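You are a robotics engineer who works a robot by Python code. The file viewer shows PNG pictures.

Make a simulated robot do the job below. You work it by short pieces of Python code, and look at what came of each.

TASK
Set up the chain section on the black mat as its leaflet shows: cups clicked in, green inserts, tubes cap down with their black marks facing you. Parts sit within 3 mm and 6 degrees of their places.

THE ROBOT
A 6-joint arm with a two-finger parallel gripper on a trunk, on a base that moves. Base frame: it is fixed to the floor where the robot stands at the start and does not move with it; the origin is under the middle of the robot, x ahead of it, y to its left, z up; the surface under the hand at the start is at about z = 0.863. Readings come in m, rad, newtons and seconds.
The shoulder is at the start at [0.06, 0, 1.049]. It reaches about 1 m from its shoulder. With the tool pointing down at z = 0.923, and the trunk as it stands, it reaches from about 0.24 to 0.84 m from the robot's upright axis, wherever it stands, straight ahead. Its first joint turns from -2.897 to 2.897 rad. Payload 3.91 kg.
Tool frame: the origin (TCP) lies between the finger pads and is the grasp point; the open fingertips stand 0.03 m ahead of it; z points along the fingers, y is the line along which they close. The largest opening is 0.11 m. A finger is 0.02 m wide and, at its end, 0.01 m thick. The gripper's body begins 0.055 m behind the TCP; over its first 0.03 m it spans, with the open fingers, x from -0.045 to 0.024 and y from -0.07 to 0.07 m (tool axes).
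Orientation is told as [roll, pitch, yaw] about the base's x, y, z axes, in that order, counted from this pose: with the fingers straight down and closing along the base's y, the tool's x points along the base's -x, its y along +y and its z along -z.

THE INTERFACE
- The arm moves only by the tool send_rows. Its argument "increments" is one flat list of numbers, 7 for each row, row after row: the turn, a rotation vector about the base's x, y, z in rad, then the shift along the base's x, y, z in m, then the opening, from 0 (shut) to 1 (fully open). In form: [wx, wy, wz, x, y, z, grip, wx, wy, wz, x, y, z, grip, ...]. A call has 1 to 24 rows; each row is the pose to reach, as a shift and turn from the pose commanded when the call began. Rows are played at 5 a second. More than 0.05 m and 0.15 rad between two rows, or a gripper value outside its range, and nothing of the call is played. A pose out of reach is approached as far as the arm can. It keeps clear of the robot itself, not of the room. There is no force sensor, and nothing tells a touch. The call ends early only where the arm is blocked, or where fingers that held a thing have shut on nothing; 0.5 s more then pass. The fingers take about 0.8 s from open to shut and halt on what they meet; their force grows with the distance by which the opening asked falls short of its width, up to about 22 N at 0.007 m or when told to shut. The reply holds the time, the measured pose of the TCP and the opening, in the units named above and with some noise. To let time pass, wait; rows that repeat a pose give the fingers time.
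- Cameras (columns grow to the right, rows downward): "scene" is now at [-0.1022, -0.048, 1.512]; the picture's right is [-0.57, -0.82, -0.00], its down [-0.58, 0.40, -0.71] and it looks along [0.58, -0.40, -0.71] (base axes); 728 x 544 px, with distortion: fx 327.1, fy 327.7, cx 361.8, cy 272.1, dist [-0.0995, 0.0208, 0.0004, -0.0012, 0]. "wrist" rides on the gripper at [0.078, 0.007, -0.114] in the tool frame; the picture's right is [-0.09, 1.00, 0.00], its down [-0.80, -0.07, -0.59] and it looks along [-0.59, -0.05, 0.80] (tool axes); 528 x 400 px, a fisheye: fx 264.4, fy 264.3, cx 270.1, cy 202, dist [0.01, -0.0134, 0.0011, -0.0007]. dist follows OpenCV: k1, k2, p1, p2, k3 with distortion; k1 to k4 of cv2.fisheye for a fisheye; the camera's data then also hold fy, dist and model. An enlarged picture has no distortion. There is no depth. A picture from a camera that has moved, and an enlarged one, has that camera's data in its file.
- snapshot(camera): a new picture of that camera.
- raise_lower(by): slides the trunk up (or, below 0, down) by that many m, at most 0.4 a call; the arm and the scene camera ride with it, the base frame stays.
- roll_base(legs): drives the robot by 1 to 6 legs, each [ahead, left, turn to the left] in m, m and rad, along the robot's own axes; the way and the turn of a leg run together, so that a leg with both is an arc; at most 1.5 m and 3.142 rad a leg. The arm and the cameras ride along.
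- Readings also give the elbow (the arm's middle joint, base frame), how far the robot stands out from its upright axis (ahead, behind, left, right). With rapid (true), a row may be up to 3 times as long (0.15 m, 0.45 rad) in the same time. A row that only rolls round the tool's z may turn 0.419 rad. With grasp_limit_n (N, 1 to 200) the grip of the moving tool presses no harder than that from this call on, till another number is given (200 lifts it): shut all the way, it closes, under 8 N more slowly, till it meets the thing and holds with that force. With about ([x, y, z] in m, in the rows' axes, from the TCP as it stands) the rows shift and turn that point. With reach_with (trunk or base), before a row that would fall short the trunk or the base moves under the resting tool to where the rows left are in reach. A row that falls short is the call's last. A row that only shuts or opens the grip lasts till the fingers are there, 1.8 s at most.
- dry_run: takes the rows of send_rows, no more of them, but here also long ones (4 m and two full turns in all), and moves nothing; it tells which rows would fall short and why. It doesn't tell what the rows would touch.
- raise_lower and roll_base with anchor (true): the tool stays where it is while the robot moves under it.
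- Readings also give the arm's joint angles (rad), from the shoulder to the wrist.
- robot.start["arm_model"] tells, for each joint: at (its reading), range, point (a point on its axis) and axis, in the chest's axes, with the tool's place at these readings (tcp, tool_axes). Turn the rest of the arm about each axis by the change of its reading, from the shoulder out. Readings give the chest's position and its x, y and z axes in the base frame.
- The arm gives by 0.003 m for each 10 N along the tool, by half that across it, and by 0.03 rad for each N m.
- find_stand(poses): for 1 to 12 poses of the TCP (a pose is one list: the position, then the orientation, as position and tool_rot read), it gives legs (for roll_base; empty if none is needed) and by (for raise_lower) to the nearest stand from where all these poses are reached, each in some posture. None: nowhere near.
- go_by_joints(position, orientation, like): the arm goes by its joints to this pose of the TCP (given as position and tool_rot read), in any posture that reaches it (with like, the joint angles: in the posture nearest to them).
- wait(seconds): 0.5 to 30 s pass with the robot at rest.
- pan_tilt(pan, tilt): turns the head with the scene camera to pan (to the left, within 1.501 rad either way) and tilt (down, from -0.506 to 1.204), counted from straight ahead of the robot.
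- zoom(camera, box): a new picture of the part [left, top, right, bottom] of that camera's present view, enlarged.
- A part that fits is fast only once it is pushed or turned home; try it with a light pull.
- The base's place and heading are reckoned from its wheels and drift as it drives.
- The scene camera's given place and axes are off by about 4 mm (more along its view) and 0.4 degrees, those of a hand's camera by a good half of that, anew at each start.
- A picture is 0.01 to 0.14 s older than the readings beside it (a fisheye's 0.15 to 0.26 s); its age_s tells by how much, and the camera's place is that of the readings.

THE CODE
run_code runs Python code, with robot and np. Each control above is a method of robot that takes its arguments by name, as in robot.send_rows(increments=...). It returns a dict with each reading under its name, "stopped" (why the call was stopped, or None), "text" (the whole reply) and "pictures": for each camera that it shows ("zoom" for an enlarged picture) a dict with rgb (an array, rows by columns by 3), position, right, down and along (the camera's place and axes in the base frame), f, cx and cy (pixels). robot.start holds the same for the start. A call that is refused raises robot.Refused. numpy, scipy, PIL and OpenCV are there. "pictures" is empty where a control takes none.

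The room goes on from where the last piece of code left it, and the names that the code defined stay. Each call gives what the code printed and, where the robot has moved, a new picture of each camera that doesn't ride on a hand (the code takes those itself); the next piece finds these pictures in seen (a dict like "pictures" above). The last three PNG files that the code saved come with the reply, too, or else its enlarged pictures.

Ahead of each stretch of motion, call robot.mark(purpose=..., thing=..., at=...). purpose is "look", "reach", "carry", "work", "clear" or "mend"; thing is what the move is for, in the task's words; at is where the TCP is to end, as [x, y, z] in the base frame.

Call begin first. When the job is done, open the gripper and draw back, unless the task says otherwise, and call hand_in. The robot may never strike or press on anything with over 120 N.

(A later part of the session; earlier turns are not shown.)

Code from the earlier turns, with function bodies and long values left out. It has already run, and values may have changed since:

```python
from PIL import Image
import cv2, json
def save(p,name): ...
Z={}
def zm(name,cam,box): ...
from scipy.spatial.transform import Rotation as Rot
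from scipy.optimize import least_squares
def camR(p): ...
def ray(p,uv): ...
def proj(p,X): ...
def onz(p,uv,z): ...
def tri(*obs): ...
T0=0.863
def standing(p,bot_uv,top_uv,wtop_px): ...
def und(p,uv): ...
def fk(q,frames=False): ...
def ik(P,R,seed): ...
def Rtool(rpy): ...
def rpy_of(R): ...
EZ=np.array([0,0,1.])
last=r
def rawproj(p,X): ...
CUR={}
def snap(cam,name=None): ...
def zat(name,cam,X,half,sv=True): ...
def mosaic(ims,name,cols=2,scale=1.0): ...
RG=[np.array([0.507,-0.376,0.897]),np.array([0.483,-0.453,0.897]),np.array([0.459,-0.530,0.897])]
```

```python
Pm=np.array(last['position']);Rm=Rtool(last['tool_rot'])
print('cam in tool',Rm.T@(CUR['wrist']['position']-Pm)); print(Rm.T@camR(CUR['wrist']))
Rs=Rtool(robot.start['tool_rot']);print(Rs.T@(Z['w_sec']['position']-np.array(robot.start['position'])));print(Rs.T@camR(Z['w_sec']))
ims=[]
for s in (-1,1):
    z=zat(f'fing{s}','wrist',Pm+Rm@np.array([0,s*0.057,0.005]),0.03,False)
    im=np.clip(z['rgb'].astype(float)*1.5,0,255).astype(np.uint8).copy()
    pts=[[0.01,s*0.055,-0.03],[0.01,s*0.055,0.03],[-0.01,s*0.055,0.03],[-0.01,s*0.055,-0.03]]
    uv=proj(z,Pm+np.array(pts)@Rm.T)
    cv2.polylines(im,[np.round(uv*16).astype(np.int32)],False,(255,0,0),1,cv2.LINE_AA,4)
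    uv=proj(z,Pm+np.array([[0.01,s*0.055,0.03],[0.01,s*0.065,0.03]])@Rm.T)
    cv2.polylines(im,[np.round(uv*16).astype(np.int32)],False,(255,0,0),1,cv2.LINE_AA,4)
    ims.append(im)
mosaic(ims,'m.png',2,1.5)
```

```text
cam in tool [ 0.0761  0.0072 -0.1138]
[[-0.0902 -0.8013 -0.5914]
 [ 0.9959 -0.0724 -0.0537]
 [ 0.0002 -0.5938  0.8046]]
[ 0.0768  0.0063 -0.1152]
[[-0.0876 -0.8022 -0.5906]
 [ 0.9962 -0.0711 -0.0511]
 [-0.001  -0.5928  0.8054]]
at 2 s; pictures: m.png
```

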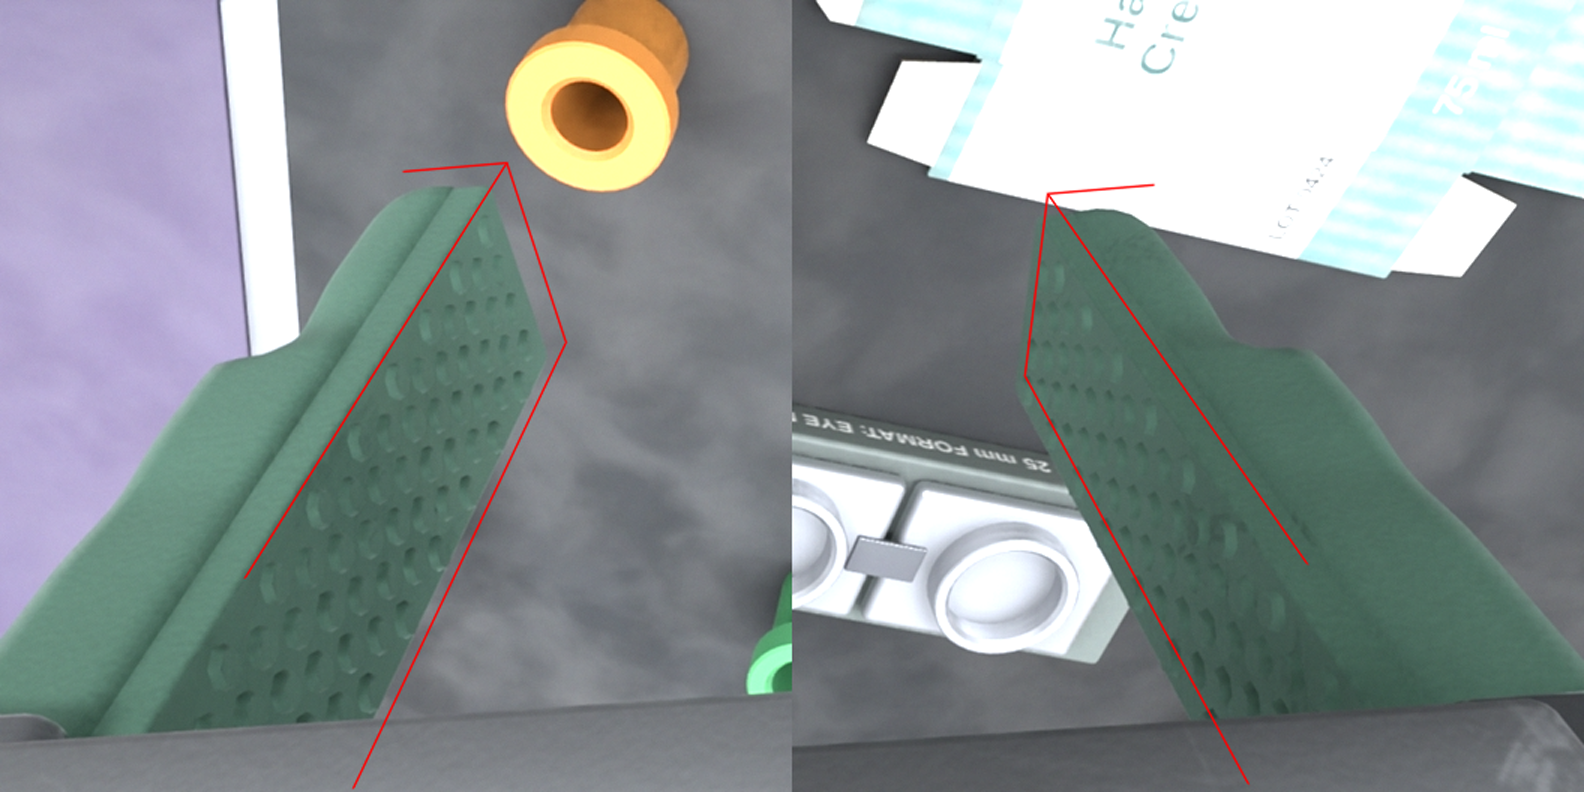

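```python
from scipy.ndimage import map_coordinates, gaussian_filter
SH=dict(cup_rb=0.0215,cup_rt=0.021,cup_H=0.052,cup_hf=0.0105,cup_rs=0.021,cup_rf=0.017,cup_ric=0.018,cup_ri=0.0165,cup_c=0.0015,
        ins_rb=0.021,ins_rt=0.0205,ins_H=0.049,ins_hf=0.039,ins_rf=0.016,ins_ric=0.015,ins_ri=0.013,ins_c=0.002,
        rg_ro=0.0212,rg_ric=0.019,rg_ri=0.0175,rg_c=0.0015,rg_d=0.010)
# edge spec: (name,type,r,h(s),angle range in deg (0 = toward camera),polarity outward)
def spec(kind,s):
    if kind=='cup':
        return [('top','c',s['cup_rt'],s['cup_H'],(105,255),-1),('sil','l',s['cup_rb'],(0.014,0.047),None,-1),
                ('sh','c',s['cup_rs'],s['cup_hf'],(-70,70),-1),('foot','c',s['cup_rf'],0.0005,(-55,55),-1),
                ('inN','c',s['cup_ric'],s['cup_H'],(-30,30),1),('inF','c',s['cup_ri'],s['cup_H']-s['cup_c'],(95,265),1)]
    if kind=='cupw':
        return [('top','c',s['cup_rt'],s['cup_H'],(95,265),-1),('sil','l',s['cup_rb'],(0.014,0.047),None,-1),
                ('sh','c',s['cup_rs'],s['cup_hf'],(-65,65),-1),('inF','c',s['cup_ri'],s['cup_H']-s['cup_c'],(0,355),1)]
    if kind=='cuph':
        return [('top','c',s['cup_rt'],s['cup_H'],(130,230),-1),
                ('sh','c',s['cup_rs'],s['cup_hf'],(-50,50),-1),('inF','c',s['cup_ri'],s['cup_H']-s['cup_c'],(0,355),1)]
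    if kind=='ins':
        return [('top','c',s['ins_rt'],s['ins_H'],(100,260),-1),('sil','l',s['ins_rb'],(0.041,0.047),None,-1),('sil2','l',s['ins_rf'],(0.004,0.022),None,-1),
                ('sh','c',s['ins_rb'],s['ins_hf'],(-75,75),-1),('foot','c',s['ins_rf'],0.001,(-70,70),-1),
                ('inF','c',s['ins_ri'],s['ins_H']-s['ins_c'],(80,280),1)]
    if kind=='insw':
        return [('top','c',s['ins_rt'],s['ins_H'],(95,265),-1),
                ('sh','c',s['ins_rb'],s['ins_hf'],(-65,65),-1),('foot','c',s['ins_rf'],0.001,(-60,60),-1),
                ('inF','c',s['ins_ri'],s['ins_H']-s['ins_c'],(0,355),1)]
    if kind=='ring':
        return [('top','c',s['rg_ro'],0,(0,355),-1),('inC','c',s['rg_ric'],0,(45,125),1),('inC','c',s['rg_ric'],0,(235,315),1)]
    return EXTRA[kind](s)
EXTRA={}
def basis(A,C,cam):
    d=cam-C; e1=d-A*(d@A); D=np.linalg.norm(e1); e1/=D; return e1,np.cross(A,e1),D
def samples(kind,s,C,A,cam,e=None):
    A=A/np.linalg.norm(A); e1,e2,D=basis(A,C,cam)
    X=[];Tn=[];Nr=[];pol=[]
    for n,t,r_,h,ang,pl in spec(kind,s):
        if t=='c':
            a=np.radians(np.arange(ang[0],ang[1]+.1,5.)); rad=np.outer(np.cos(a),e1)+np.outer(np.sin(a),e2)
            X.append(C+A*h+r_*rad);Tn.append(np.cross(A,rad));Nr.append(rad);pol+= [pl]*len(a)
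        else:
            for sg in (-1,1):
                a=sg*np.arccos(min(1,r_/D)); rad=np.cos(a)*e1+np.sin(a)*e2; hs=np.linspace(h[0],h[1],10)
                X.append(C+np.outer(hs,A)+r_*rad);Tn.append(np.tile(A,(10,1)));Nr.append(np.tile(rad,(10,1)));pol+=[pl]*10
    return np.vstack(X),np.vstack(Tn),np.vstack(Nr),np.array(pol)
def chan(p,kind):
    key='_g' if kind.startswith('ins') else '_l'
    if key not in p:
        f=p['rgb'].astype(float)
        g=(2*f[...,1]-1.3*f[...,0]-0.5*f[...,2]) if key=='_g' else f.mean(2)
        p[key]=gaussian_filter(g,0.8)
    return p[key]
def findedges(p,pc,kind,s,C,A,rng,thr=1.5):
    X,Tn,Nr,pol=samples(kind,s,C,A,np.array(pc['position']))
    uv=proj(pc,X);t=proj(pc,X+1e-4*Tn)-uv;t/=np.linalg.norm(t,axis=1)[:,None];n=np.stack([-t[:,1],t[:,0]],1)
    n*=np.sign(((proj(pc,X+1e-4*Nr)-uv)*n).sum(1))[:,None]
    dep=np.mean((X-pc['position'])@camR(pc)[:,2]); ppm=p['f']/dep
    k=max(2.5,rng*ppm); ds=np.arange(-k,k+.01,0.25); G=chan(p,kind)
    pts=uv[:,None]+ds[None,:,None]*n[:,None]
    pr=sum(map_coordinates(G,[pts[...,1]+o*t[:,None,1],pts[...,0]+o*t[:,None,0]],order=3,mode='nearest') for o in (-1.5,0,1.5))/3
    g=np.gradient(pr,0.25,axis=1); g=np.where(pol[:,None]==0,np.abs(g),g*pol[:,None])
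    j=g.argmax(1);st=g.max(1);m=uv+ds[j][:,None]*n
    H,W=G.shape; ok=(st>thr)&(j>0)&(j<len(ds)-1)&(m[:,0]>2)&(m[:,0]<W-3)&(m[:,1]>2)&(m[:,1]<H-3)
    return dict(m=m,n=n,ok=ok,ppm=ppm)
def eres(pc,kind,s,C,A,E):
    X=samples(kind,s,C,A,np.array(pc['position']))[0]
    return (((proj(pc,X)-E['m'])*E['n']).sum(1))[E['ok']]
def draw(im,pc,kind,s,C,A,E=None):
    for u in proj(pc,samples(kind,s,C,A,np.array(pc['position']))[0]): cv2.circle(im,(int(round(u[0]*16)),int(round(u[1]*16))),14,(255,0,0),-1,cv2.LINE_AA,4)
    if E is not None:
        for u in E['m'][E['ok']]: cv2.circle(im,(int(round(u[0]*16)),int(round(u[1]*16))),8,(0,0,255),-1,cv2.LINE_AA,4)
    return im
def coarse(p,pc,kind,s,C,A,span=0.012,step=0.0006,fixz=True):
    X,Tn,Nr,pol=samples(kind,s,C,A,np.array(pc['position']))
    uv=proj(pc,X);t=proj(pc,X+1e-4*Tn)-uv;t/=np.linalg.norm(t,axis=1)[:,None];n=np.stack([-t[:,1],t[:,0]],1)
    n*=np.sign(((proj(pc,X+1e-4*Nr)-uv)*n).sum(1))[:,None]
    dep=np.mean((X-pc['position'])@camR(pc)[:,2]); ppm=p['f']/dep
    G=gaussian_filter(chan(p,kind),max(1,0.0004*ppm)); gy,gx=np.gradient(G)
    d=np.arange(-span,span+1e-9,step); D=np.array([[a,b,0] for a in d for b in d])
    uu=proj(pc,X[None]+D[:,None]); co=[uu[...,1],uu[...,0]]
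    g=map_coordinates(gx,co,order=1)*n[:,0]+map_coordinates(gy,co,order=1)*n[:,1]
    g=np.where(pol==0,np.abs(g),g*pol); sc=np.tanh(g/4).sum(1)
    return C+D[sc.argmax()]
def fitmany(obs,C,free_shape=(),dof='xy',s=None,rngs=(0.002,0.001,0.0006),A=None,cf=lambda p:p,verbose=True):
    # obs: list of (picture, kind, key); C: dict key->position
    s=dict(s or SH);keys=list(dict.fromkeys(k for _,_,k in obs));C={k:np.array(C[k],float) for k in keys};A={k:np.array((A or {}).get(k,EZ),float) for k in keys}
    nd={'xy':2,'xyz':3,'all':5}[dof]
    pcs=[cf(p) for p,_,_ in obs]
    for rg in rngs:
        Es=[findedges(p,pc,kd,s,C[k],A[k],rg) for (p,kd,k),pc in zip(obs,pcs)]
        def un(x):
            s2=dict(s);C2={};A2={}
            for i,n in enumerate(free_shape): s2[n]=s[n]+x[i]*1e-3
            for i,k in enumerate(keys):
                d=np.zeros(5);d[:nd]=x[len(free_shape)+i*nd:len(free_shape)+(i+1)*nd];C2[k]=C[k]+d[:3]*1e-3
                b1=np.cross(A[k],[0,0,1.] if abs(A[k][2])<.7 else [0,1.,0]);b1/=np.linalg.norm(b1);b2=np.cross(A[k],b1)
                a=A[k]+0.01*(d[3]*b1+d[4]*b2);A2[k]=a/np.linalg.norm(a)
            return s2,C2,A2
        def f(x):
            s2,C2,A2=un(x); return np.concatenate([eres(pc,kd,s2,C2[k],A2[k],E) for (p,kd,k),pc,E in zip(obs,pcs,Es)]+[x*0.05])
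        so=least_squares(f,np.zeros(len(free_shape)+nd*len(keys)),loss='cauchy',f_scale=max(0.7,rg*Es[0]['ppm']*0.3)); s,C,A=un(so.x)
    ims={}
    for (p,kd,k),pc,E in zip(obs,pcs,Es):
        im=ims.setdefault(id(p),p['rgb'].astype(np.uint8).copy()); draw(im,pc,kd,s,C[k],A[k],E)
        e=eres(pc,kd,s,C[k],A[k],E)
        if verbose: print(k,kd,C[k],A[k] if nd==5 else '','n',E['ok'].sum(),'/',len(E['ok']),'med px %.2f'%np.median(np.abs(e)),'ppmm %.1f'%(E['ppm']/1000))
    if free_shape and verbose: print({n:round(s[n]*1000,2) for n in free_shape})
    return C,A,s,list(ims.values())
O=dict(cupA=[0.674,-0.323,T0],cupB=[0.672,-0.415,T0],cupC=[0.49,-0.77,T0],g1=[0.616,-0.511,T0],g2=[0.561,-0.644,T0],g0=[0.403,-0.113,T0])
obs=[(Z['s1_cupB'],'cup','cupB'),(Z['s1_cupC'],'cup','cupC'),(Z['s1_g1'],'ins','g1'),(Z['s1_g2'],'ins','g2'),(Z['cupsL'],'cup','cupA0'),(Z['cupsL'],'cup','cupB0'),(Z['cupsR'],'cup','cupC0'),(Z['green0'],'ins','g00')]
C0={k:coarse(p,p,kd,SH,np.array(O[k if k in O else k[:-1]]),EZ) for p,kd,k in obs}
C1,_,s1,ims=fitmany(obs,C0,[k for k in SH if k[:3] in('cup','ins') and k!='ins_ric'])
mosaic(ims[:4],'m.png')
```

```text
cupB cup [ 0.6679 -0.4175  0.863 ]  n 151 / 151 med px 0.26 ppmm 4.6
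cupC cup [ 0.4865 -0.7723  0.863 ]  n 145 / 151 med px 0.17 ppmm 4.5
g1 ins [ 0.6126 -0.5135  0.863 ]  n 174 / 174 med px 0.23 ppmm 4.6
g2 ins [ 0.5563 -0.645   0.863 ]  n 174 / 174 med px 0.20 ppmm 4.5
cupA0 cup [ 0.6712 -0.3218  0.863 ]  n 151 / 151 med px 0.01 ppmm 2.2
cupB0 cup [ 0.6689 -0.4139  0.863 ]  n 143 / 151 med px 0.02 ppmm 2.1
cupC0 cup [ 0.4883 -0.7684  0.863 ]  n 151 / 151 med px 0.23 ppmm 2.0
g00 ins [ 0.4032 -0.113   0.863 ]  n 174 / 174 med px 0.27 ppmm 4.6
{'cup_rb': np.float64(22.06), 'cup_rt': np.float64(21.71), 'cup_H': np.float64(53.82), 'cup_hf': np.float64(11.25), 'cup_rs': np.float64(22.11), 'cup_rf': np.float64(17.99), 'cup_ric': np.float64(17.47), 'cup_ri': np.float64(16.92), 'cup_c': np.float64(0.95), 'ins_rb': np.float64(21.01), 'ins_rt': np.float64(20.94), 'ins_H': np.float64(49.03), 'ins_hf': np.float64(37.85), 'ins_rf': np.float64(16.56), 'ins_ri': np.float64(12.98), 'ins_c': np.float64(1.2)}
at 2 s; pictures: m.png
```

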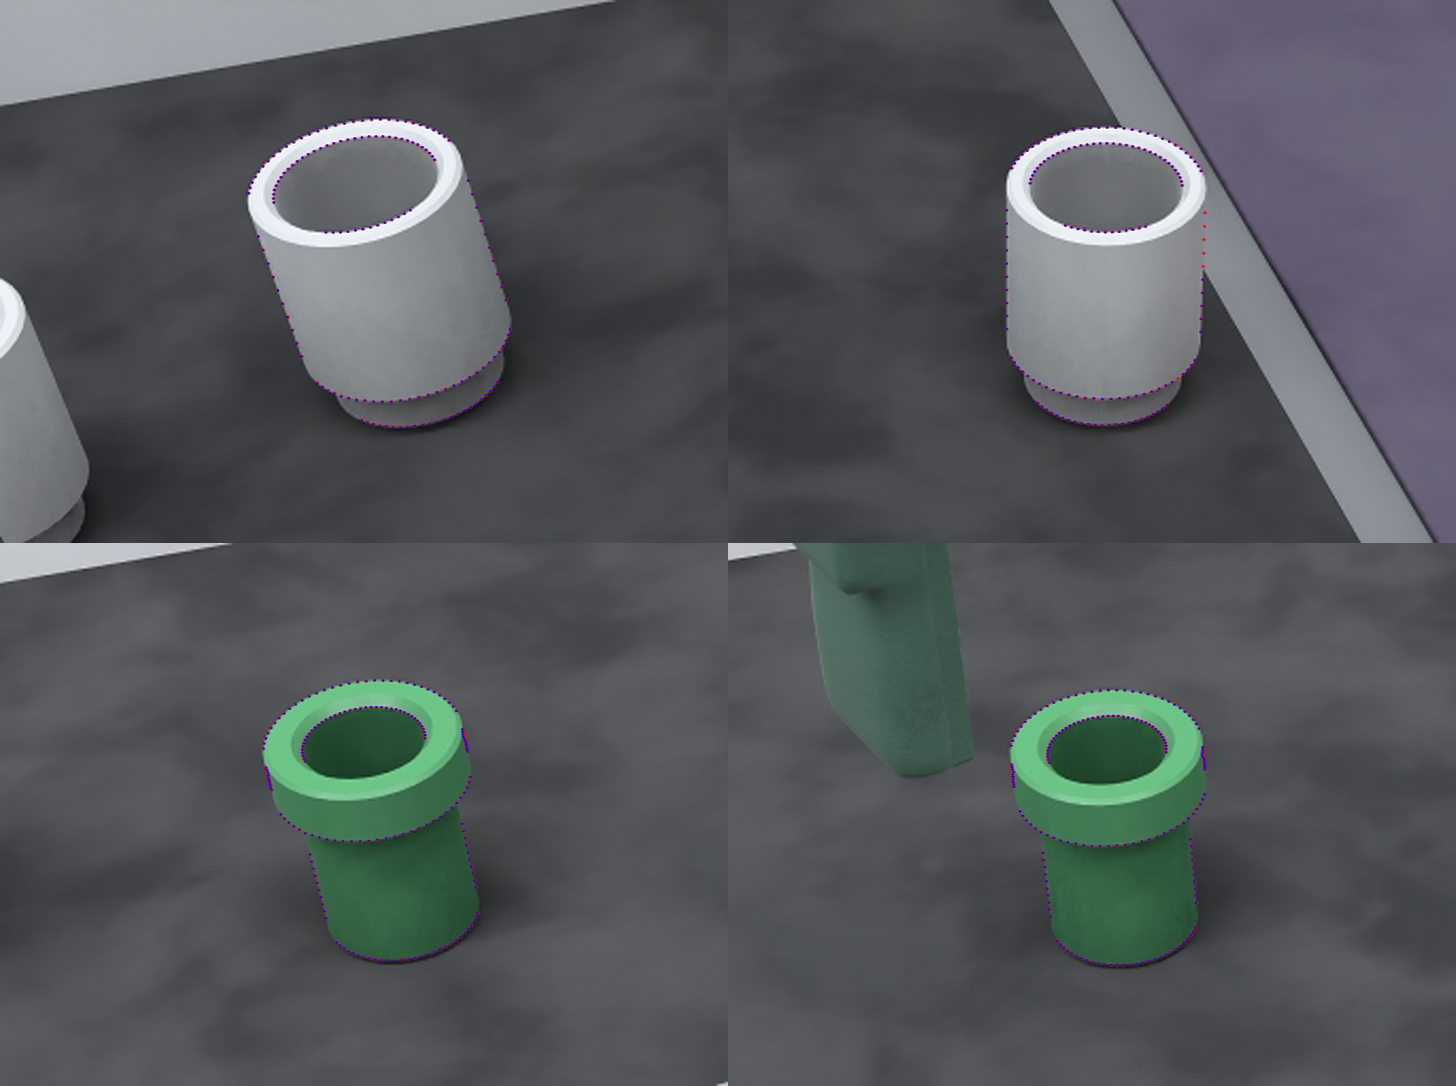

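```python
SH.update(s1)
for k in ['cupB','cupC','g1','g2']: O[k]=C1[k]
O['cupA']=C1['cupA0']+[-0.001,-0.0036,0]; O['g0']=C1['g00']+[-0.0005,-0.0037,0]
SH.update(rg_ro=0.0235,rg_ric=0.0205,rg_ri=0.0185)
allims=[]
for pre in ('w1','s1'):
    obs=[(Z[f'{pre}_r{i}'],'ring',i) for i in range(3)]
    C0={k:coarse(p,p,kd,SH,RG[k],EZ) for p,kd,k in obs}
    C2,_,s2,ims=fitmany(obs,C0,['rg_ro','rg_ric'],rngs=(0.0012,0.0008,0.0005)); allims+=[i[:528,:528] if pre=='w1' else i[:528,100:628] for i in ims]
    d=C2[0]-C2[2]; print('pitch',np.linalg.norm(d)/2,'yaw',np.arctan2(-d[0],d[1]))
mosaic(allims,'m.png',3)
```

```text
0 ring [ 0.5092 -0.3803  0.897 ]  n 93 / 106 med px 0.21 ppmm 3.7
1 ring [ 0.4843 -0.4577  0.897 ]  n 99 / 106 med px 0.03 ppmm 3.8
2 ring [ 0.4595 -0.5351  0.897 ]  n 100 / 106 med px 0.24 ppmm 3.9
{'rg_ro': np.float64(23.22), 'rg_ric': np.float64(20.25)}
pitch 0.08129863844922738 yaw -0.3103270487701058
0 ring [ 0.5105 -0.3734  0.897 ]  n 98 / 106 med px 0.62 ppmm 5.2
1 ring [ 0.4862 -0.4509  0.897 ]  n 99 / 106 med px 0.43 ppmm 5.1
2 ring [ 0.4619 -0.5284  0.897 ]  n 95 / 106 med px 0.37 ppmm 5.0
{'rg_ro': np.float64(23.7), 'rg_ric': np.float64(20.16)}
pitch 0.0811848125868206 yaw -0.30398124994387754
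at 2 s; pictures: m.png
```

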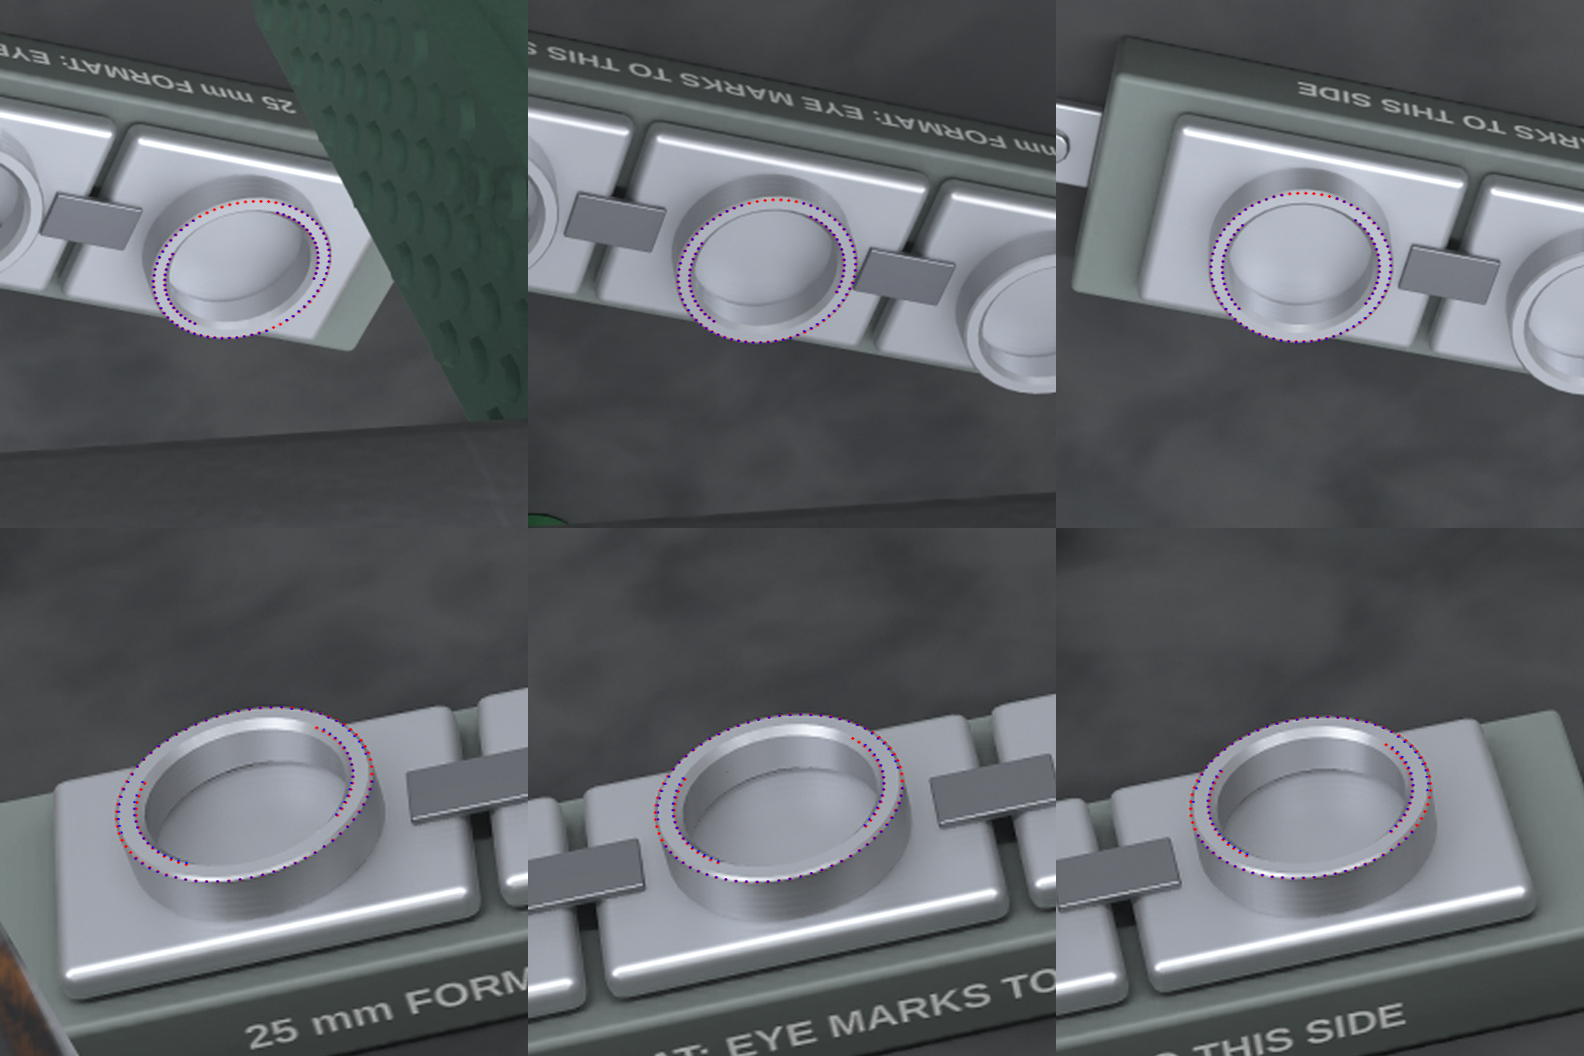

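```python
from scipy.spatial.transform import Slerp
yw=-0.307
U=np.array([np.cos(yw),np.sin(yw),0]);V=np.array([-np.sin(yw),np.cos(yw),0])
RD=Rtool([0,0,yw])
CP=np.array([0.2485,-0.531,1.203]);CR=Rtool([0,0,0]);CG=1.0
LOG=[]
def path(wps,R=None,g=None,v=0.22,w=0.6,acc=0.5,blend=0.04,rspan=(0,1),gspan=(0,0.6)):
    P=[CP]+[np.array(p,float) for p in wps]; pts=[P[0]]
    for i in range(1,len(P)-1):
        a=P[i-1]-P[i];b=P[i+1]-P[i];la=np.linalg.norm(a);lb=np.linalg.norm(b)
        bl=blend if np.isscalar(blend) else blend[i-1]
        ba,bb=(bl,bl) if np.isscalar(bl) else bl
        A_=P[i]+a/la*min(ba,la*(1 if i==1 else .5));B_=P[i]+b/lb*min(bb,lb*(1 if i==len(P)-2 else .5))
        for t in np.linspace(0,1,20): pts.append((1-t)**2*A_+2*t*(1-t)*P[i]+t*t*B_)
    pts.append(P[-1]);pts=np.array(pts);s=np.r_[0,np.cumsum(np.linalg.norm(np.diff(pts,axis=0),axis=1)+1e-12)];L=s[-1]
    R=CR if R is None else R; rv=Rot.from_matrix(R@CR.T).as_rotvec(); g=CG if g is None else g
    Tc=max(L/v,np.linalg.norm(rv)/w/(rspan[1]-rspan[0])); ta=min(v/acc,max(Tc,np.sqrt(L/acc)),0.45); Tc=max(Tc,ta,1e-3); ta=max(ta,1e-3)
    n=max(1,int(np.ceil((Tc+ta)/0.2)));T=n*0.2;ta=min(ta,T/2)
    tt=np.linspace(0,T,n*20+1);vv=np.minimum(1,np.minimum(tt,T-tt)/ta);ss=np.r_[0,np.cumsum((vv[1:]+vv[:-1])/2)];ss/=ss[-1]
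    out=[]
    for f in ss[20::20]:
        p=np.array([np.interp(f*L,s,pts[:,k]) for k in range(3)])
        fr=np.clip((f-rspan[0])/(rspan[1]-rspan[0]),0,1);fg=np.clip((f-gspan[0])/(gspan[1]-gspan[0]),0,1)
        out.append((p,Rot.from_rotvec(rv*fr).as_matrix()@CR,CG+(g-CG)*fg))
    return out
def rows_of(poses):
    inc=[]
    for p,R,g in poses: inc+=[float(x) for x in Rot.from_matrix(R@CR.T).as_rotvec()]+[float(x) for x in p-CP]+[float(np.clip(g,0,1))]
    return inc
def play(poses,**kw):
    global CP,CR,CG,last
    r=robot.send_rows(increments=rows_of(poses),**kw); last=r
    CP,CR,CG=poses[-1]
    e=(np.array(r['position'])-CP)*1000; er=Rot.from_matrix(Rtool(r['tool_rot'])@CR.T).as_rotvec()*1000
    p=snap('wrist')
    LOG.append(dict(t=r['t'],CP=CP.copy(),CR=CR.copy(),P=np.array(r['position']),R=Rtool(r['tool_rot']),cp=np.array(p['position']),cR=camR(p),q=np.array(r['joint angles']),chest=np.array(r['chest position']),op=r['opening']))
    print('t',r['t'],'rows',len(poses),'stopped',r['stopped'],'cmd',CP,'err mm',e.round(1),'mrad',er.round(1),'open',r['opening'],'q',r['joint angles'],'cam in cmd tool',(CR.T@(p['position']-CP)*1000).round(1),'trunk',r['trunk travel left (down, up)'])
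    if r['stopped']: print(r['text'])
    return r
tgt=np.array([0.486,-0.778,0.970])
ps=path([tgt+[0,0,0.07],tgt],RD,0.66,blend=[(0.2,0.06)],rspan=(0,0.8))
print(robot.dry_run(increments=rows_of(ps))['text'])
robot.mark(purpose='reach',thing='cup (right one)',at=[0.486,-0.778,0.912])
r=play(ps); print(r['text'])
save(CUR['wrist'],'w.png')
zat('w2_cupC','wrist',O['cupC']+[0,-0.005,0.035],0.04);
```

```text
every row is in reach
t 5.6 rows 12 stopped None cmd [ 0.486 -0.778  0.97 ] err mm [0.1 3.2 0.1] mrad [4.7 1.7 5. ] open 0.0731 q [0.731, 1.18, 0.0, 0.482, 0.002, 1.482, -0.428] cam in cmd tool [  77.9    8.8 -114.4] trunk [-0.464, 0.076]
t: 5.6
position: [0.4861, -0.7748, 0.9701]
tool_rot: [0.004, 0.003, -0.302]
opening: 0.0731
joint angles: [0.731, 1.18, 0.0, 0.482, 0.002, 1.482, -0.428]
elbow: [0.2612, -0.4889, 1.2607]
joints allow a turn about the tool's z of: [3.316, -2.443]
trunk travel left (down, up): [-0.464, 0.076]
robot x, y, heading: [-0.0765, -0.2384, -0.004]
stands out: [0.656, 0.28, 0.28, 0.6]
chest position: [-0.0762, -0.2392, 1.0485]
chest axes: [[1.0, 0.0008, -0.0014], [-0.0008, 1.0, 0.0018], [0.0014, -0.0018, 1.0]]
head pan, tilt: [-0.607, 0.785]
at 6 s; pictures: scene, w.png, w2_cupC.png
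```

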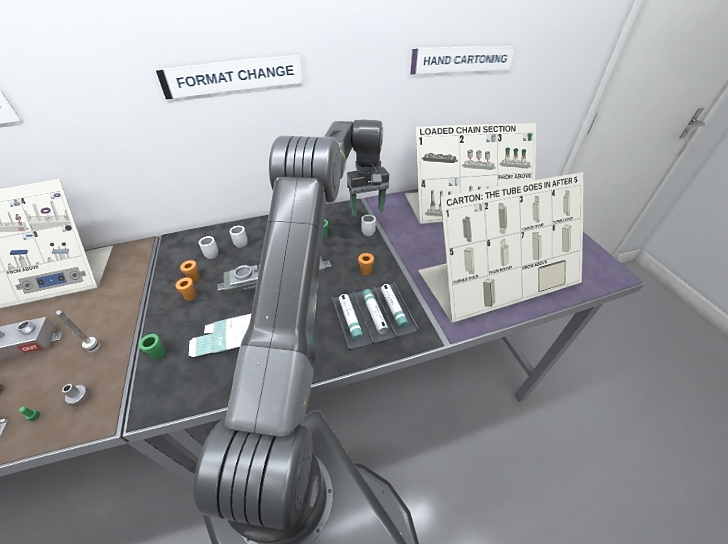

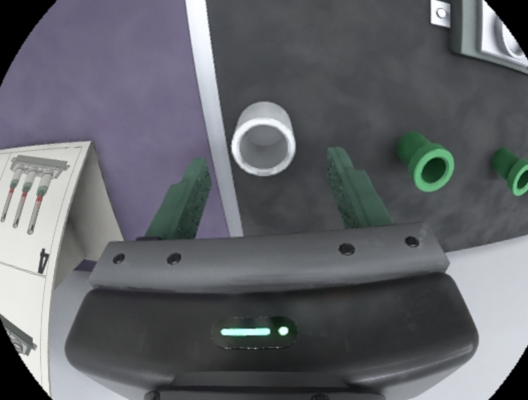

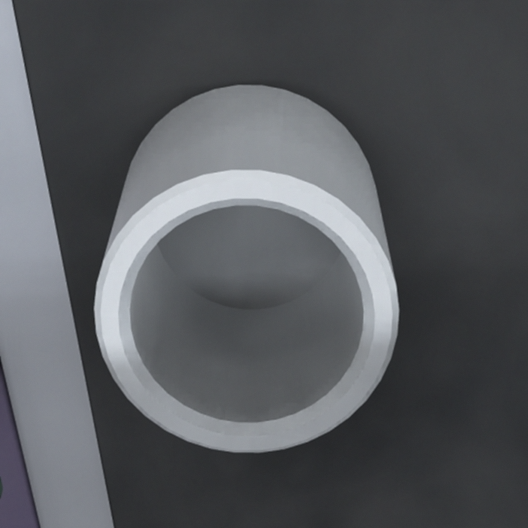

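```python
snap('scene')
for n in ['cupA','g0']: zat('s2_'+n,'scene',O[n]+[0,0,0.027],0.055,False)
for n in ['g1','g2']: zat('w2_'+n,'wrist',O[n]+[0,-0.005,0.03],0.04,False)
def fit1(name,kind,C,dof='xy',free=(),span=0.012,**kw):
    p=Z[name]; cf=kw.get('cf',lambda p:p); A=kw.pop('A',EZ)
    c=coarse(p,cf(p),kind,SH,np.array(C,float),A,span=span) if span else C
    C,A,s,ims=fitmany([(p,kind,name)],{name:c},free,dof,A={name:A},**kw); return C[name],A[name],s,ims[0]
a=fit1('w2_cupC','cupw',O['cupC'],free=['cup_rb','cup_rt','cup_ri','cup_c','cup_H'])
b=fit1('w2_g2','insw',O['g2'],free=['ins_rb','ins_rt','ins_ri','ins_c','ins_H','ins_rf'])
c=fit1('s2_cupA','cup',O['cupA']); d=fit1('s2_g0','ins',O['g0'])
mosaic([a[3],b[3],c[3][:,100:628],d[3][:,100:628]],'m.png')
def fingers(name,op,half=0.06):
    Pm=np.array(last['position']);Rm=Rtool(last['tool_rot'])
    z=zat(name,'wrist',Pm+Rm@np.array([0,0,0.015]),half,False)
    im=np.clip(z['rgb'].astype(float)*1.5,0,255).astype(np.uint8).copy()
    for s in (-1,1):
        pts=[[0.01,s*op/2,-0.03],[0.01,s*op/2,0.03],[-0.01,s*op/2,0.03],[-0.01,s*op/2,-0.03]]
        uv=proj(z,Pm+np.array(pts)@Rm.T)
        cv2.polylines(im,[np.round(uv*16).astype(np.int32)],False,(255,0,0),1,cv2.LINE_AA,4)
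    return im
mosaic([fingers('f2',0.0731,0.045)],'f.png',1,2)
L=LOG[-1]; print(L['R'].T@(L['cp']-L['P']));print(L['R'].T@L['cR'])
```

```text
w2_cupC cupw [ 0.4839 -0.779   0.863 ]  n 154 / 154 med px 0.11 ppmm 6.5
{'cup_rb': np.float64(22.24), 'cup_rt': np.float64(22.23), 'cup_ri': np.float64(17.09), 'cup_c': np.float64(0.49), 'cup_H': np.float64(54.18)}
w2_g2 insw [ 0.5552 -0.6516  0.863 ]  n 159 / 159 med px 0.12 ppmm 5.2
{'ins_rb': np.float64(21.15), 'ins_rt': np.float64(21.12), 'ins_ri': np.float64(13.02), 'ins_c': np.float64(1.07), 'ins_H': np.float64(49.0), 'ins_rf': np.float64(16.68)}
s2_cupA cup [ 0.6707 -0.3253  0.863 ]  n 151 / 151 med px 0.14 ppmm 4.8
s2_g0 ins [ 0.4034 -0.115   0.863 ]  n 173 / 174 med px 0.51 ppmm 5.3
[ 0.0773  0.0065 -0.114 ]
[[-0.088  -0.8009 -0.5923]
 [ 0.9961 -0.0704 -0.0528]
 [ 0.0006 -0.5946  0.804 ]]
at 6 s; pictures: m.png, f.png
```

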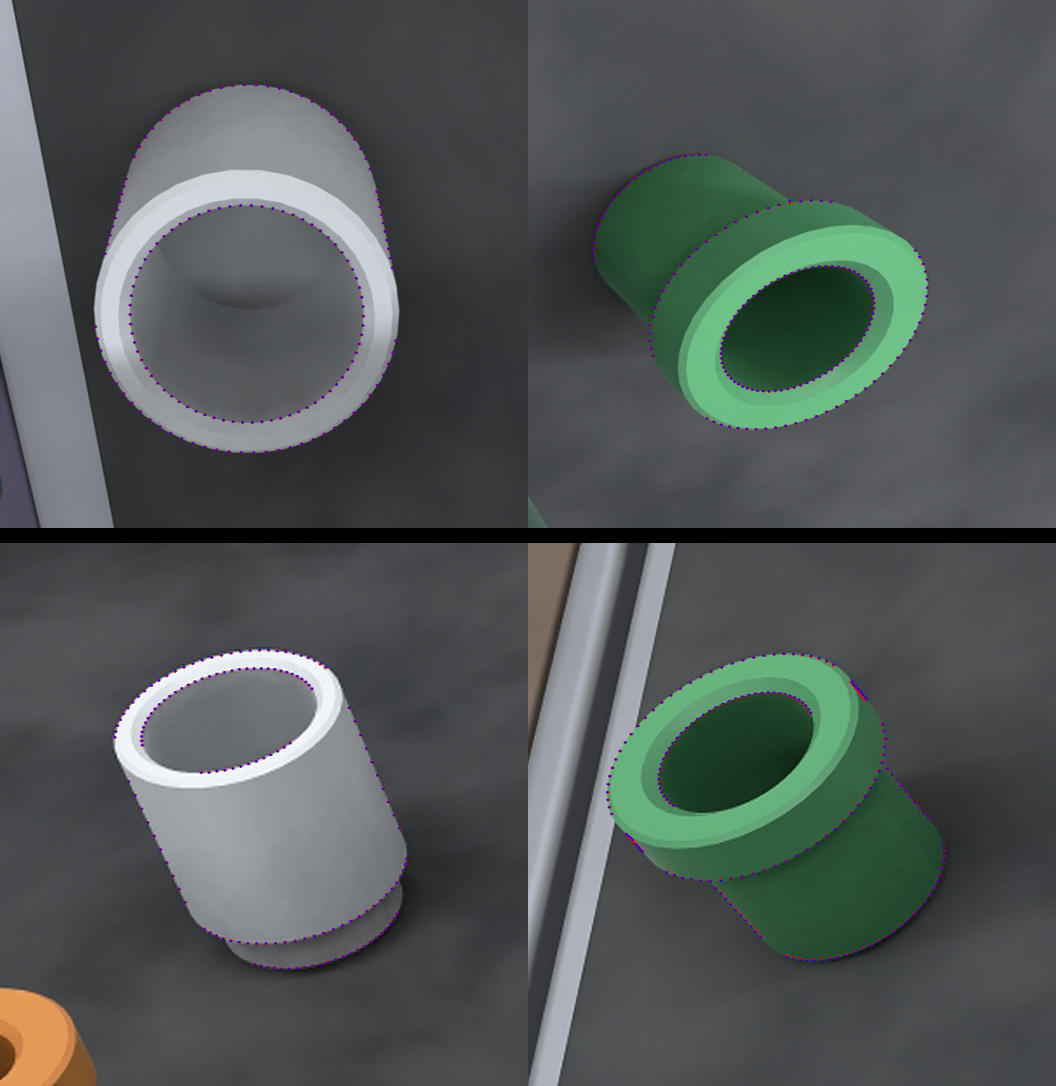

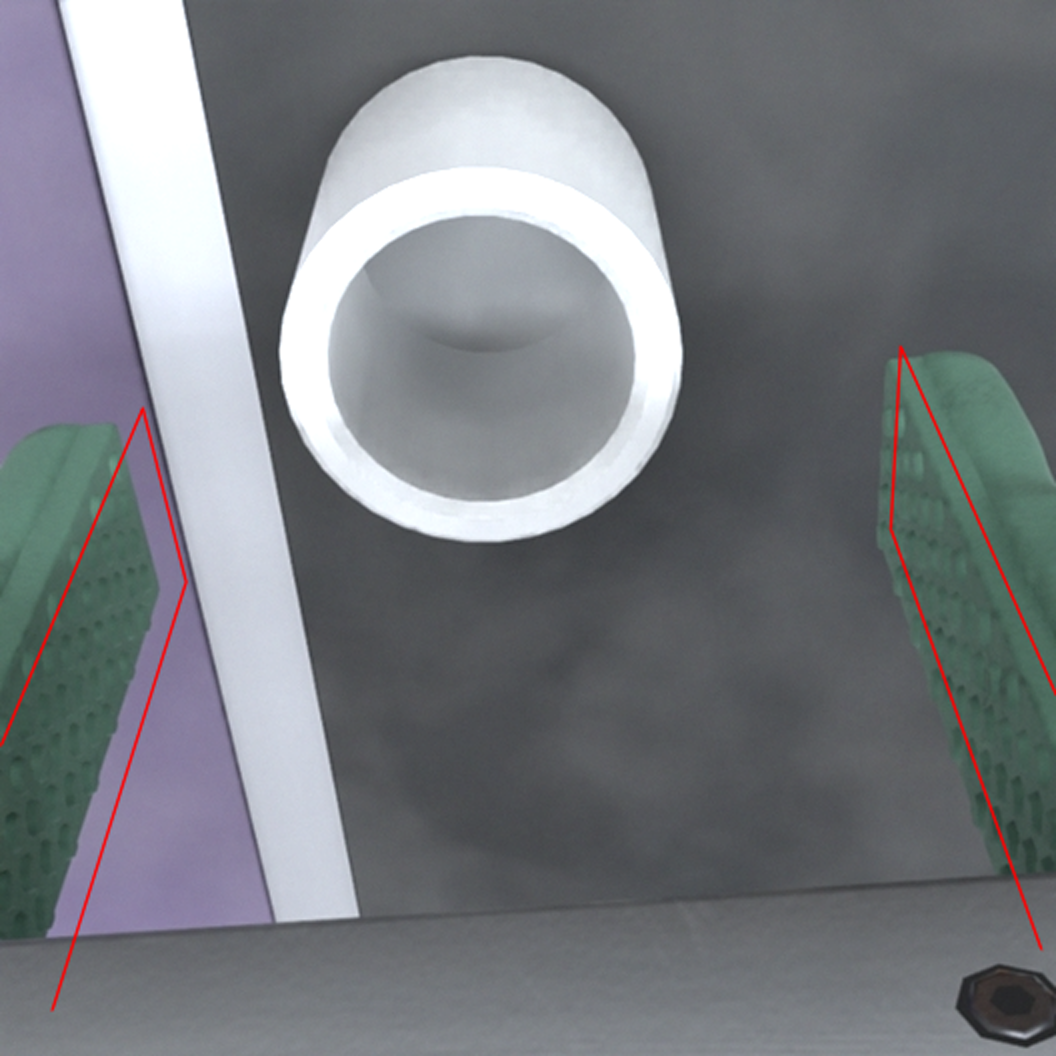

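```python
O['cupA']=c[0];O['g0']=d[0]
HE_t=np.array([0.0778,0.0085,-0.1127]); HE_R=L['R'].T@L['cR']
def stop_of(p): return [l for l in LOG if l['t']==p['t']][-1]
def Rmeas(l): return Rot.from_matrix([l['R'],l['cR']@HE_R.T]).mean().as_matrix()
def cfC(p):   # camera pose with the commanded TCP place and the measured turn
    l=stop_of(p);R=Rmeas(l);M=R@HE_R
    return dict(position=l['CP']+R@HE_t,right=M[:,0],down=M[:,1],along=M[:,2],f=p['f'],cx=p['cx'],cy=p['cy'])
def cfT(p): return dict(position=HE_t,right=HE_R[:,0],down=HE_R[:,1],along=HE_R[:,2],f=p['f'],cx=p['cx'],cy=p['cy'])
SHs=dict(SH)
a=fit1('w2_cupC','cupw',O['cupC'],free=['cup_rb','cup_rt','cup_ri','cup_c','cup_H','cup_rs'],cf=cfC); SH.update(a[2])
b=fit1('w2_g2','insw',O['g2'],free=['ins_rb','ins_rt','ins_ri','ins_c','ins_H','ins_rf'],cf=cfC); SH.update(b[2])
tgt=np.r_[a[0][:2],0.912]
robot.mark(purpose='reach',thing='cup (right one)',at=tgt.tolist())
ps=path([tgt+[0,0,0.03],tgt],v=0.1)
ps+=[(tgt,RD,0.0)]
r=play(ps,grasp_limit_n=200)
zat('w3_held','wrist',CP+[0,0,-0.005],0.04)
h=fit1('w3_held','cuph',a[0],dof='xyz',cf=cfC,span=0.004); print('cup base rel TCP',h[0]-CP)
h2=fit1('w3_held','cuph',h[0],dof='all',cf=cfC,span=0)
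mosaic([h[3],CUR['wrist']['rgb']],'m.png')
```

```text
w2_cupC cupw [ 0.4836 -0.78    0.863 ]  n 154 / 154 med px 0.05 ppmm 6.6
{'cup_rb': np.float64(22.14), 'cup_rt': np.float64(22.12), 'cup_ri': np.float64(17.01), 'cup_c': np.float64(0.49), 'cup_H': np.float64(53.54), 'cup_rs': np.float64(22.1)}
w2_g2 insw [ 0.5542 -0.6535  0.863 ]  n 159 / 159 med px 0.11 ppmm 5.3
{'ins_rb': np.float64(21.06), 'ins_rt': np.float64(20.97), 'ins_ri': np.float64(12.92), 'ins_c': np.float64(1.06), 'ins_H': np.float64(48.82), 'ins_rf': np.float64(16.46)}
t 8.2 rows 5 stopped None cmd [ 0.4836 -0.78    0.912 ] err mm [ 0.1  0.6 -1.4] mrad [ 2.  -3.8  6. ] open 0.0427 q [0.737, 1.236, 0.0, 0.534, 0.003, 1.368, -0.435] cam in cmd tool [  78.3    7.6 -113.2] trunk [-0.464, 0.076]
w3_held cuph [ 0.484  -0.7803  0.8628]  n 114 / 114 med px 0.23 ppmm 6.2
cup base rel TCP [ 0.0004 -0.0002 -0.0492]
w3_held cuph [ 0.4841 -0.7802  0.8629] [-0.0027 -0.0021  1.    ] n 114 / 114 med px 0.18 ppmm 6.3
at 8 s; pictures: scene, w3_held.png, m.png
```

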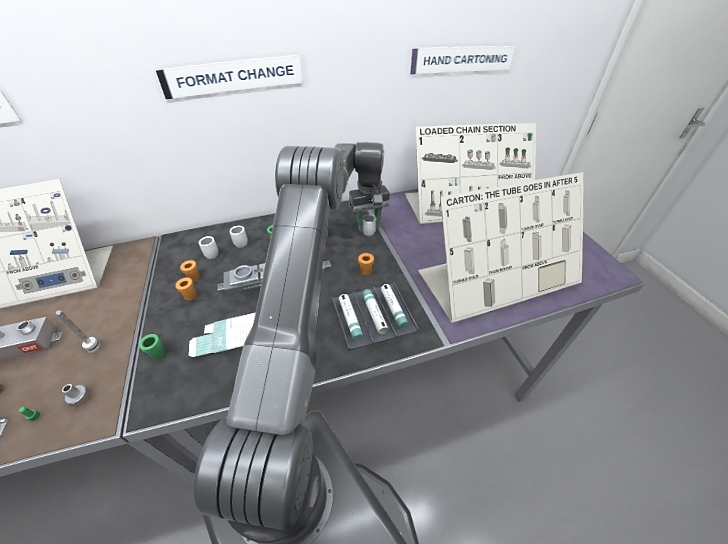

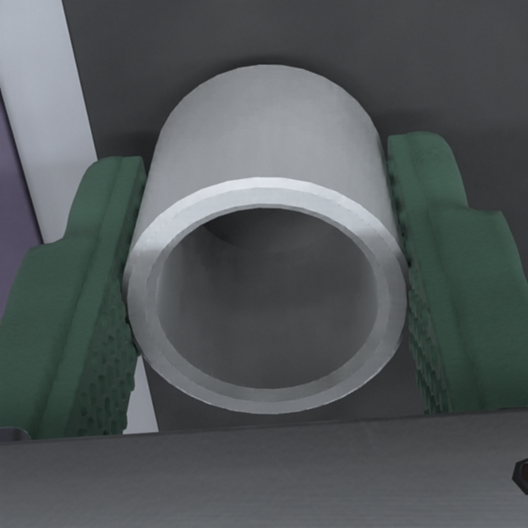

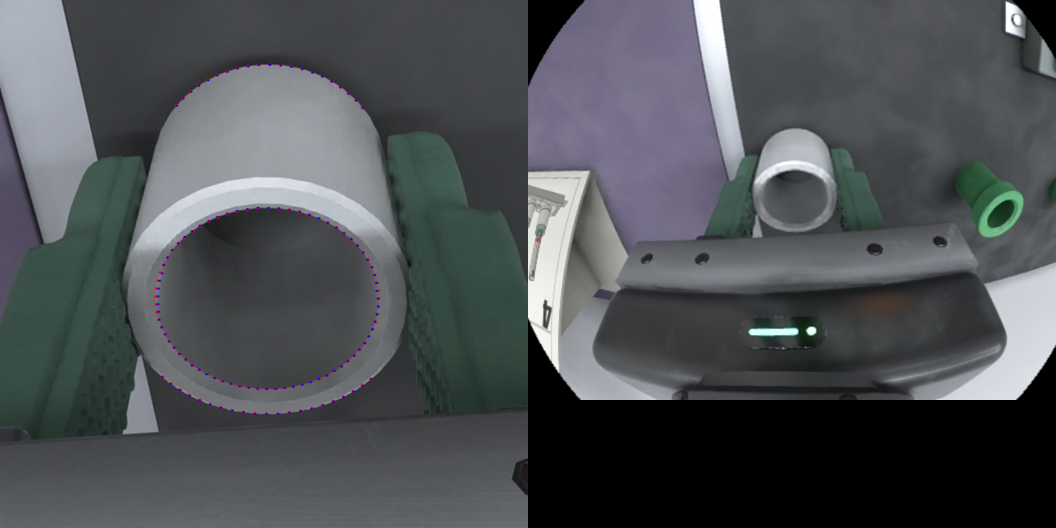

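```python
RG=[np.array([0.5035,-0.381,0.904]),np.array([0.479,-0.457,0.904]),np.array([0.4547,-0.533,0.904])]
robot.mark(purpose='carry',thing='cup into the right socket of the chain section',at=[0.4547,-0.533,0.943])
tgt=RG[2]+0.033*U-0.02*V+(0.049+0.035)*EZ
ps=path([CP+[0,0,0.085],tgt],blend=[(0.06,0.06)])
r=play(ps)
for i in range(3): zat(f'w4_r{i}','wrist',RG[i],0.036,False)
zat('w4_held','wrist',CP+[0,0,-0.005],0.04,False)
mosaic([Z[f'w4_r{i}']['rgb'] for i in range(3)]+[CUR['wrist']['rgb']],'m.png')
```

```text
t 10.4 rows 9 stopped None cmd [ 0.4801 -0.562   0.988 ] err mm [ 0.9  1.4 -0.4] mrad [5.4 0.4 4. ] open 0.0427 q [0.468, 0.813, 0.0, 1.159, 0.003, 1.171, -0.166] cam in cmd tool [  75.5    7.1 -114.7] trunk [-0.464, 0.076]
at 10 s; pictures: scene, m.png
```

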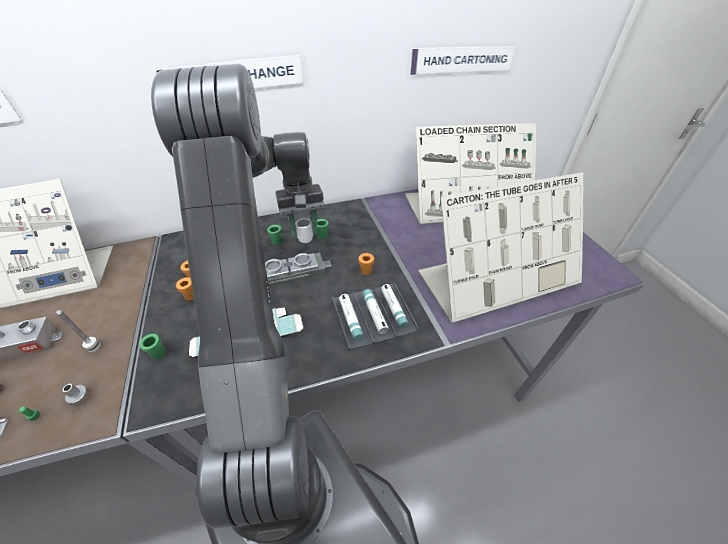

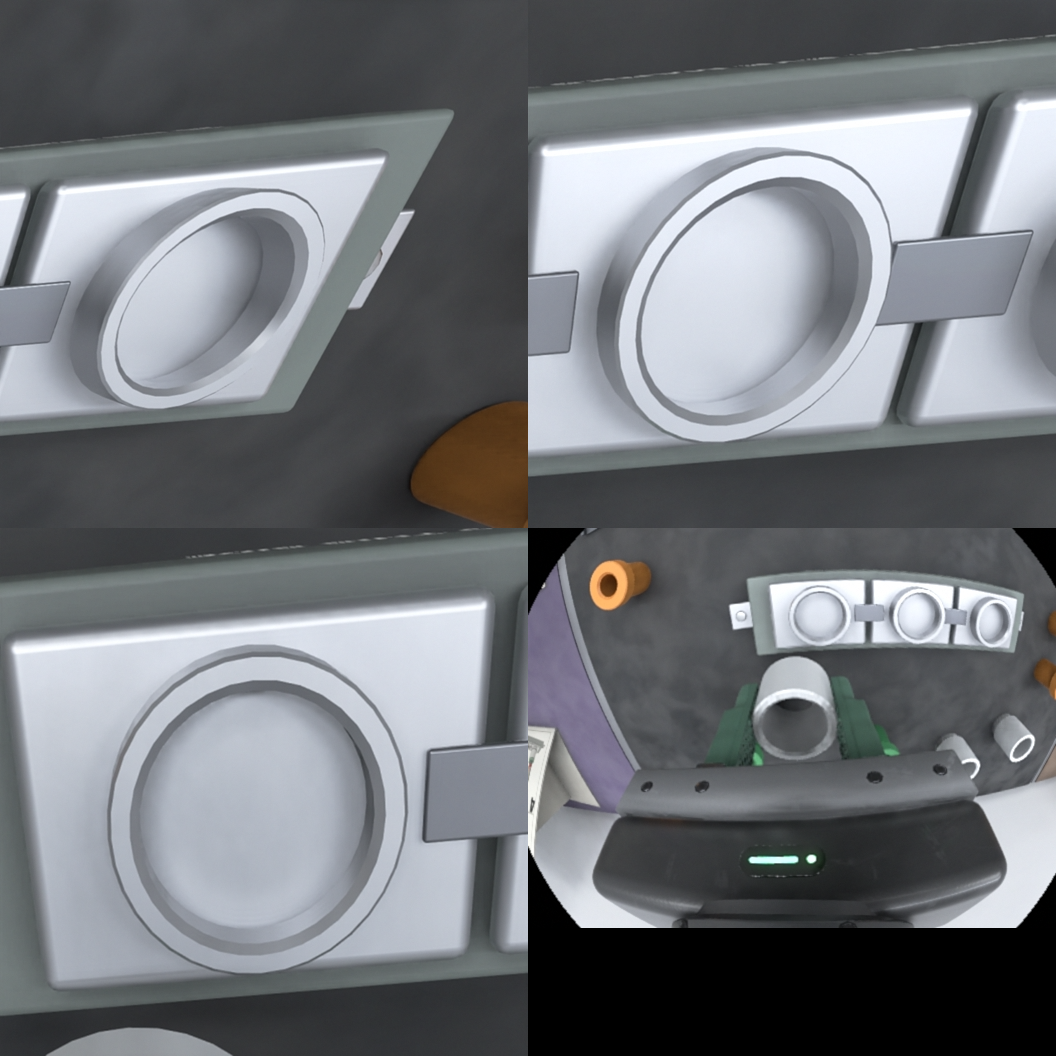

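```python
EXTRA['rg']=lambda s:[('top','c',s['rg_ro'],0,(0,355),-1),('inC','c',s['rg_ric'],0,(0,355),1)]
SH.update(rg_ro=0.0229,rg_ric=0.020)
for l in LOG: print(l['t'],(Rot.from_matrix(l['R']@l['CR'].T).as_rotvec()*1000).round(1),(Rot.from_matrix(l['cR']@HE_R.T@l['CR'].T).as_rotvec()*1000).round(1))
for zz in (0.900,0.904):
  for pre,cf in (('w1',lambda p:p),('w4',cfC)):
    obs=[(Z[f'{pre}_r{i}'],'rg',i) for i in range(3)]
    C0={k:coarse(p,cf(p),kd,SH,np.r_[RG[k][:2],zz],EZ) for p,kd,k in obs}
    C2,_,s2,ims=fitmany(obs,C0,['rg_ro','rg_ric'],rngs=(0.001,0.0006,0.0004),cf=cf)
    d=C2[0]-C2[2]; print(pre,zz,'pitch',np.linalg.norm(C2[0]-C2[1]),np.linalg.norm(C2[2]-C2[1]),'yaw',np.arctan2(-d[0],d[1]))
h=fit1('w4_held','cuph',CP-0.049*EZ,dof='xyz',cf=cfC,span=0.003); print('cup base rel TCP',h[0]-CP)
h2=fit1('w4_held','cuph',h[0],dof='all',cf=cfC,span=0)
mosaic(ims+[h[3]],'m.png')
```

```text
5.6 [4.7 1.7 5. ] [4.7 1.7 5. ]
8.2 [ 2.  -3.8  6. ] [ 4.  -3.5  6.3]
10.4 [5.4 0.4 4. ] [3.4 1.  5.2]
0 rg [ 0.5067 -0.3813  0.9   ]  n 122 / 144 med px 0.26 ppmm 3.7
1 rg [ 0.4821 -0.4582  0.9   ]  n 130 / 144 med px 0.24 ppmm 3.8
2 rg [ 0.4574 -0.535   0.9   ]  n 133 / 144 med px 0.02 ppmm 3.9
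{'rg_ro': np.float64(23.05), 'rg_ric': np.float64(20.13)}
w1 0.9 pitch 0.08069581915777577 0.08070870922513998 yaw -0.3101439216808424
0 rg [ 0.5035 -0.3763  0.9   ]  n 132 / 144 med px 0.25 ppmm 4.1
1 rg [ 0.4789 -0.4537  0.9   ]  n 144 / 144 med px 0.22 ppmm 5.6
2 rg [ 0.4542 -0.5312  0.9   ]  n 144 / 144 med px 0.03 ppmm 6.3
{'rg_ro': np.float64(23.26), 'rg_ric': np.float64(20.27)}
w4 0.9 pitch 0.08118145916785438 0.08135231036798346 yaw -0.30832832266687377
0 rg [ 0.5035 -0.3827  0.904 ]  n 122 / 144 med px 0.26 ppmm 3.8
1 rg [ 0.4791 -0.4588  0.904 ]  n 130 / 144 med px 0.23 ppmm 3.9
2 rg [ 0.4547 -0.5349  0.904 ]  n 133 / 144 med px 0.04 ppmm 3.9
{'rg_ro': np.float64(22.83), 'rg_ric': np.float64(19.93)}
w1 0.904 pitch 0.07991874440052534 0.07993391668194431 yaw -0.31014420832999373
0 rg [ 0.5016 -0.3794  0.904 ]  n 132 / 144 med px 0.25 ppmm 4.2
1 rg [ 0.4775 -0.4552  0.904 ]  n 144 / 144 med px 0.24 ppmm 5.7
2 rg [ 0.4533 -0.5312  0.904 ]  n 144 / 144 med px 0.17 ppmm 6.4
{'rg_ro': np.float64(22.8), 'rg_ric': np.float64(19.87)}
w4 0.904 pitch 0.07957187423117414 0.0797294930349882 yaw -0.3083332614096886
w4_held cuph [ 0.4805 -0.5623  0.9389]  n 113 / 114 med px 0.23 ppmm 6.2
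cup base rel TCP [ 0.0004 -0.0002 -0.0491]
w4_held cuph [ 0.4804 -0.5621  0.9389] [ 0.0018 -0.0037  1.    ] n 114 / 114 med px 0.17 ppmm 6.2
at 10 s; pictures: m.png
```

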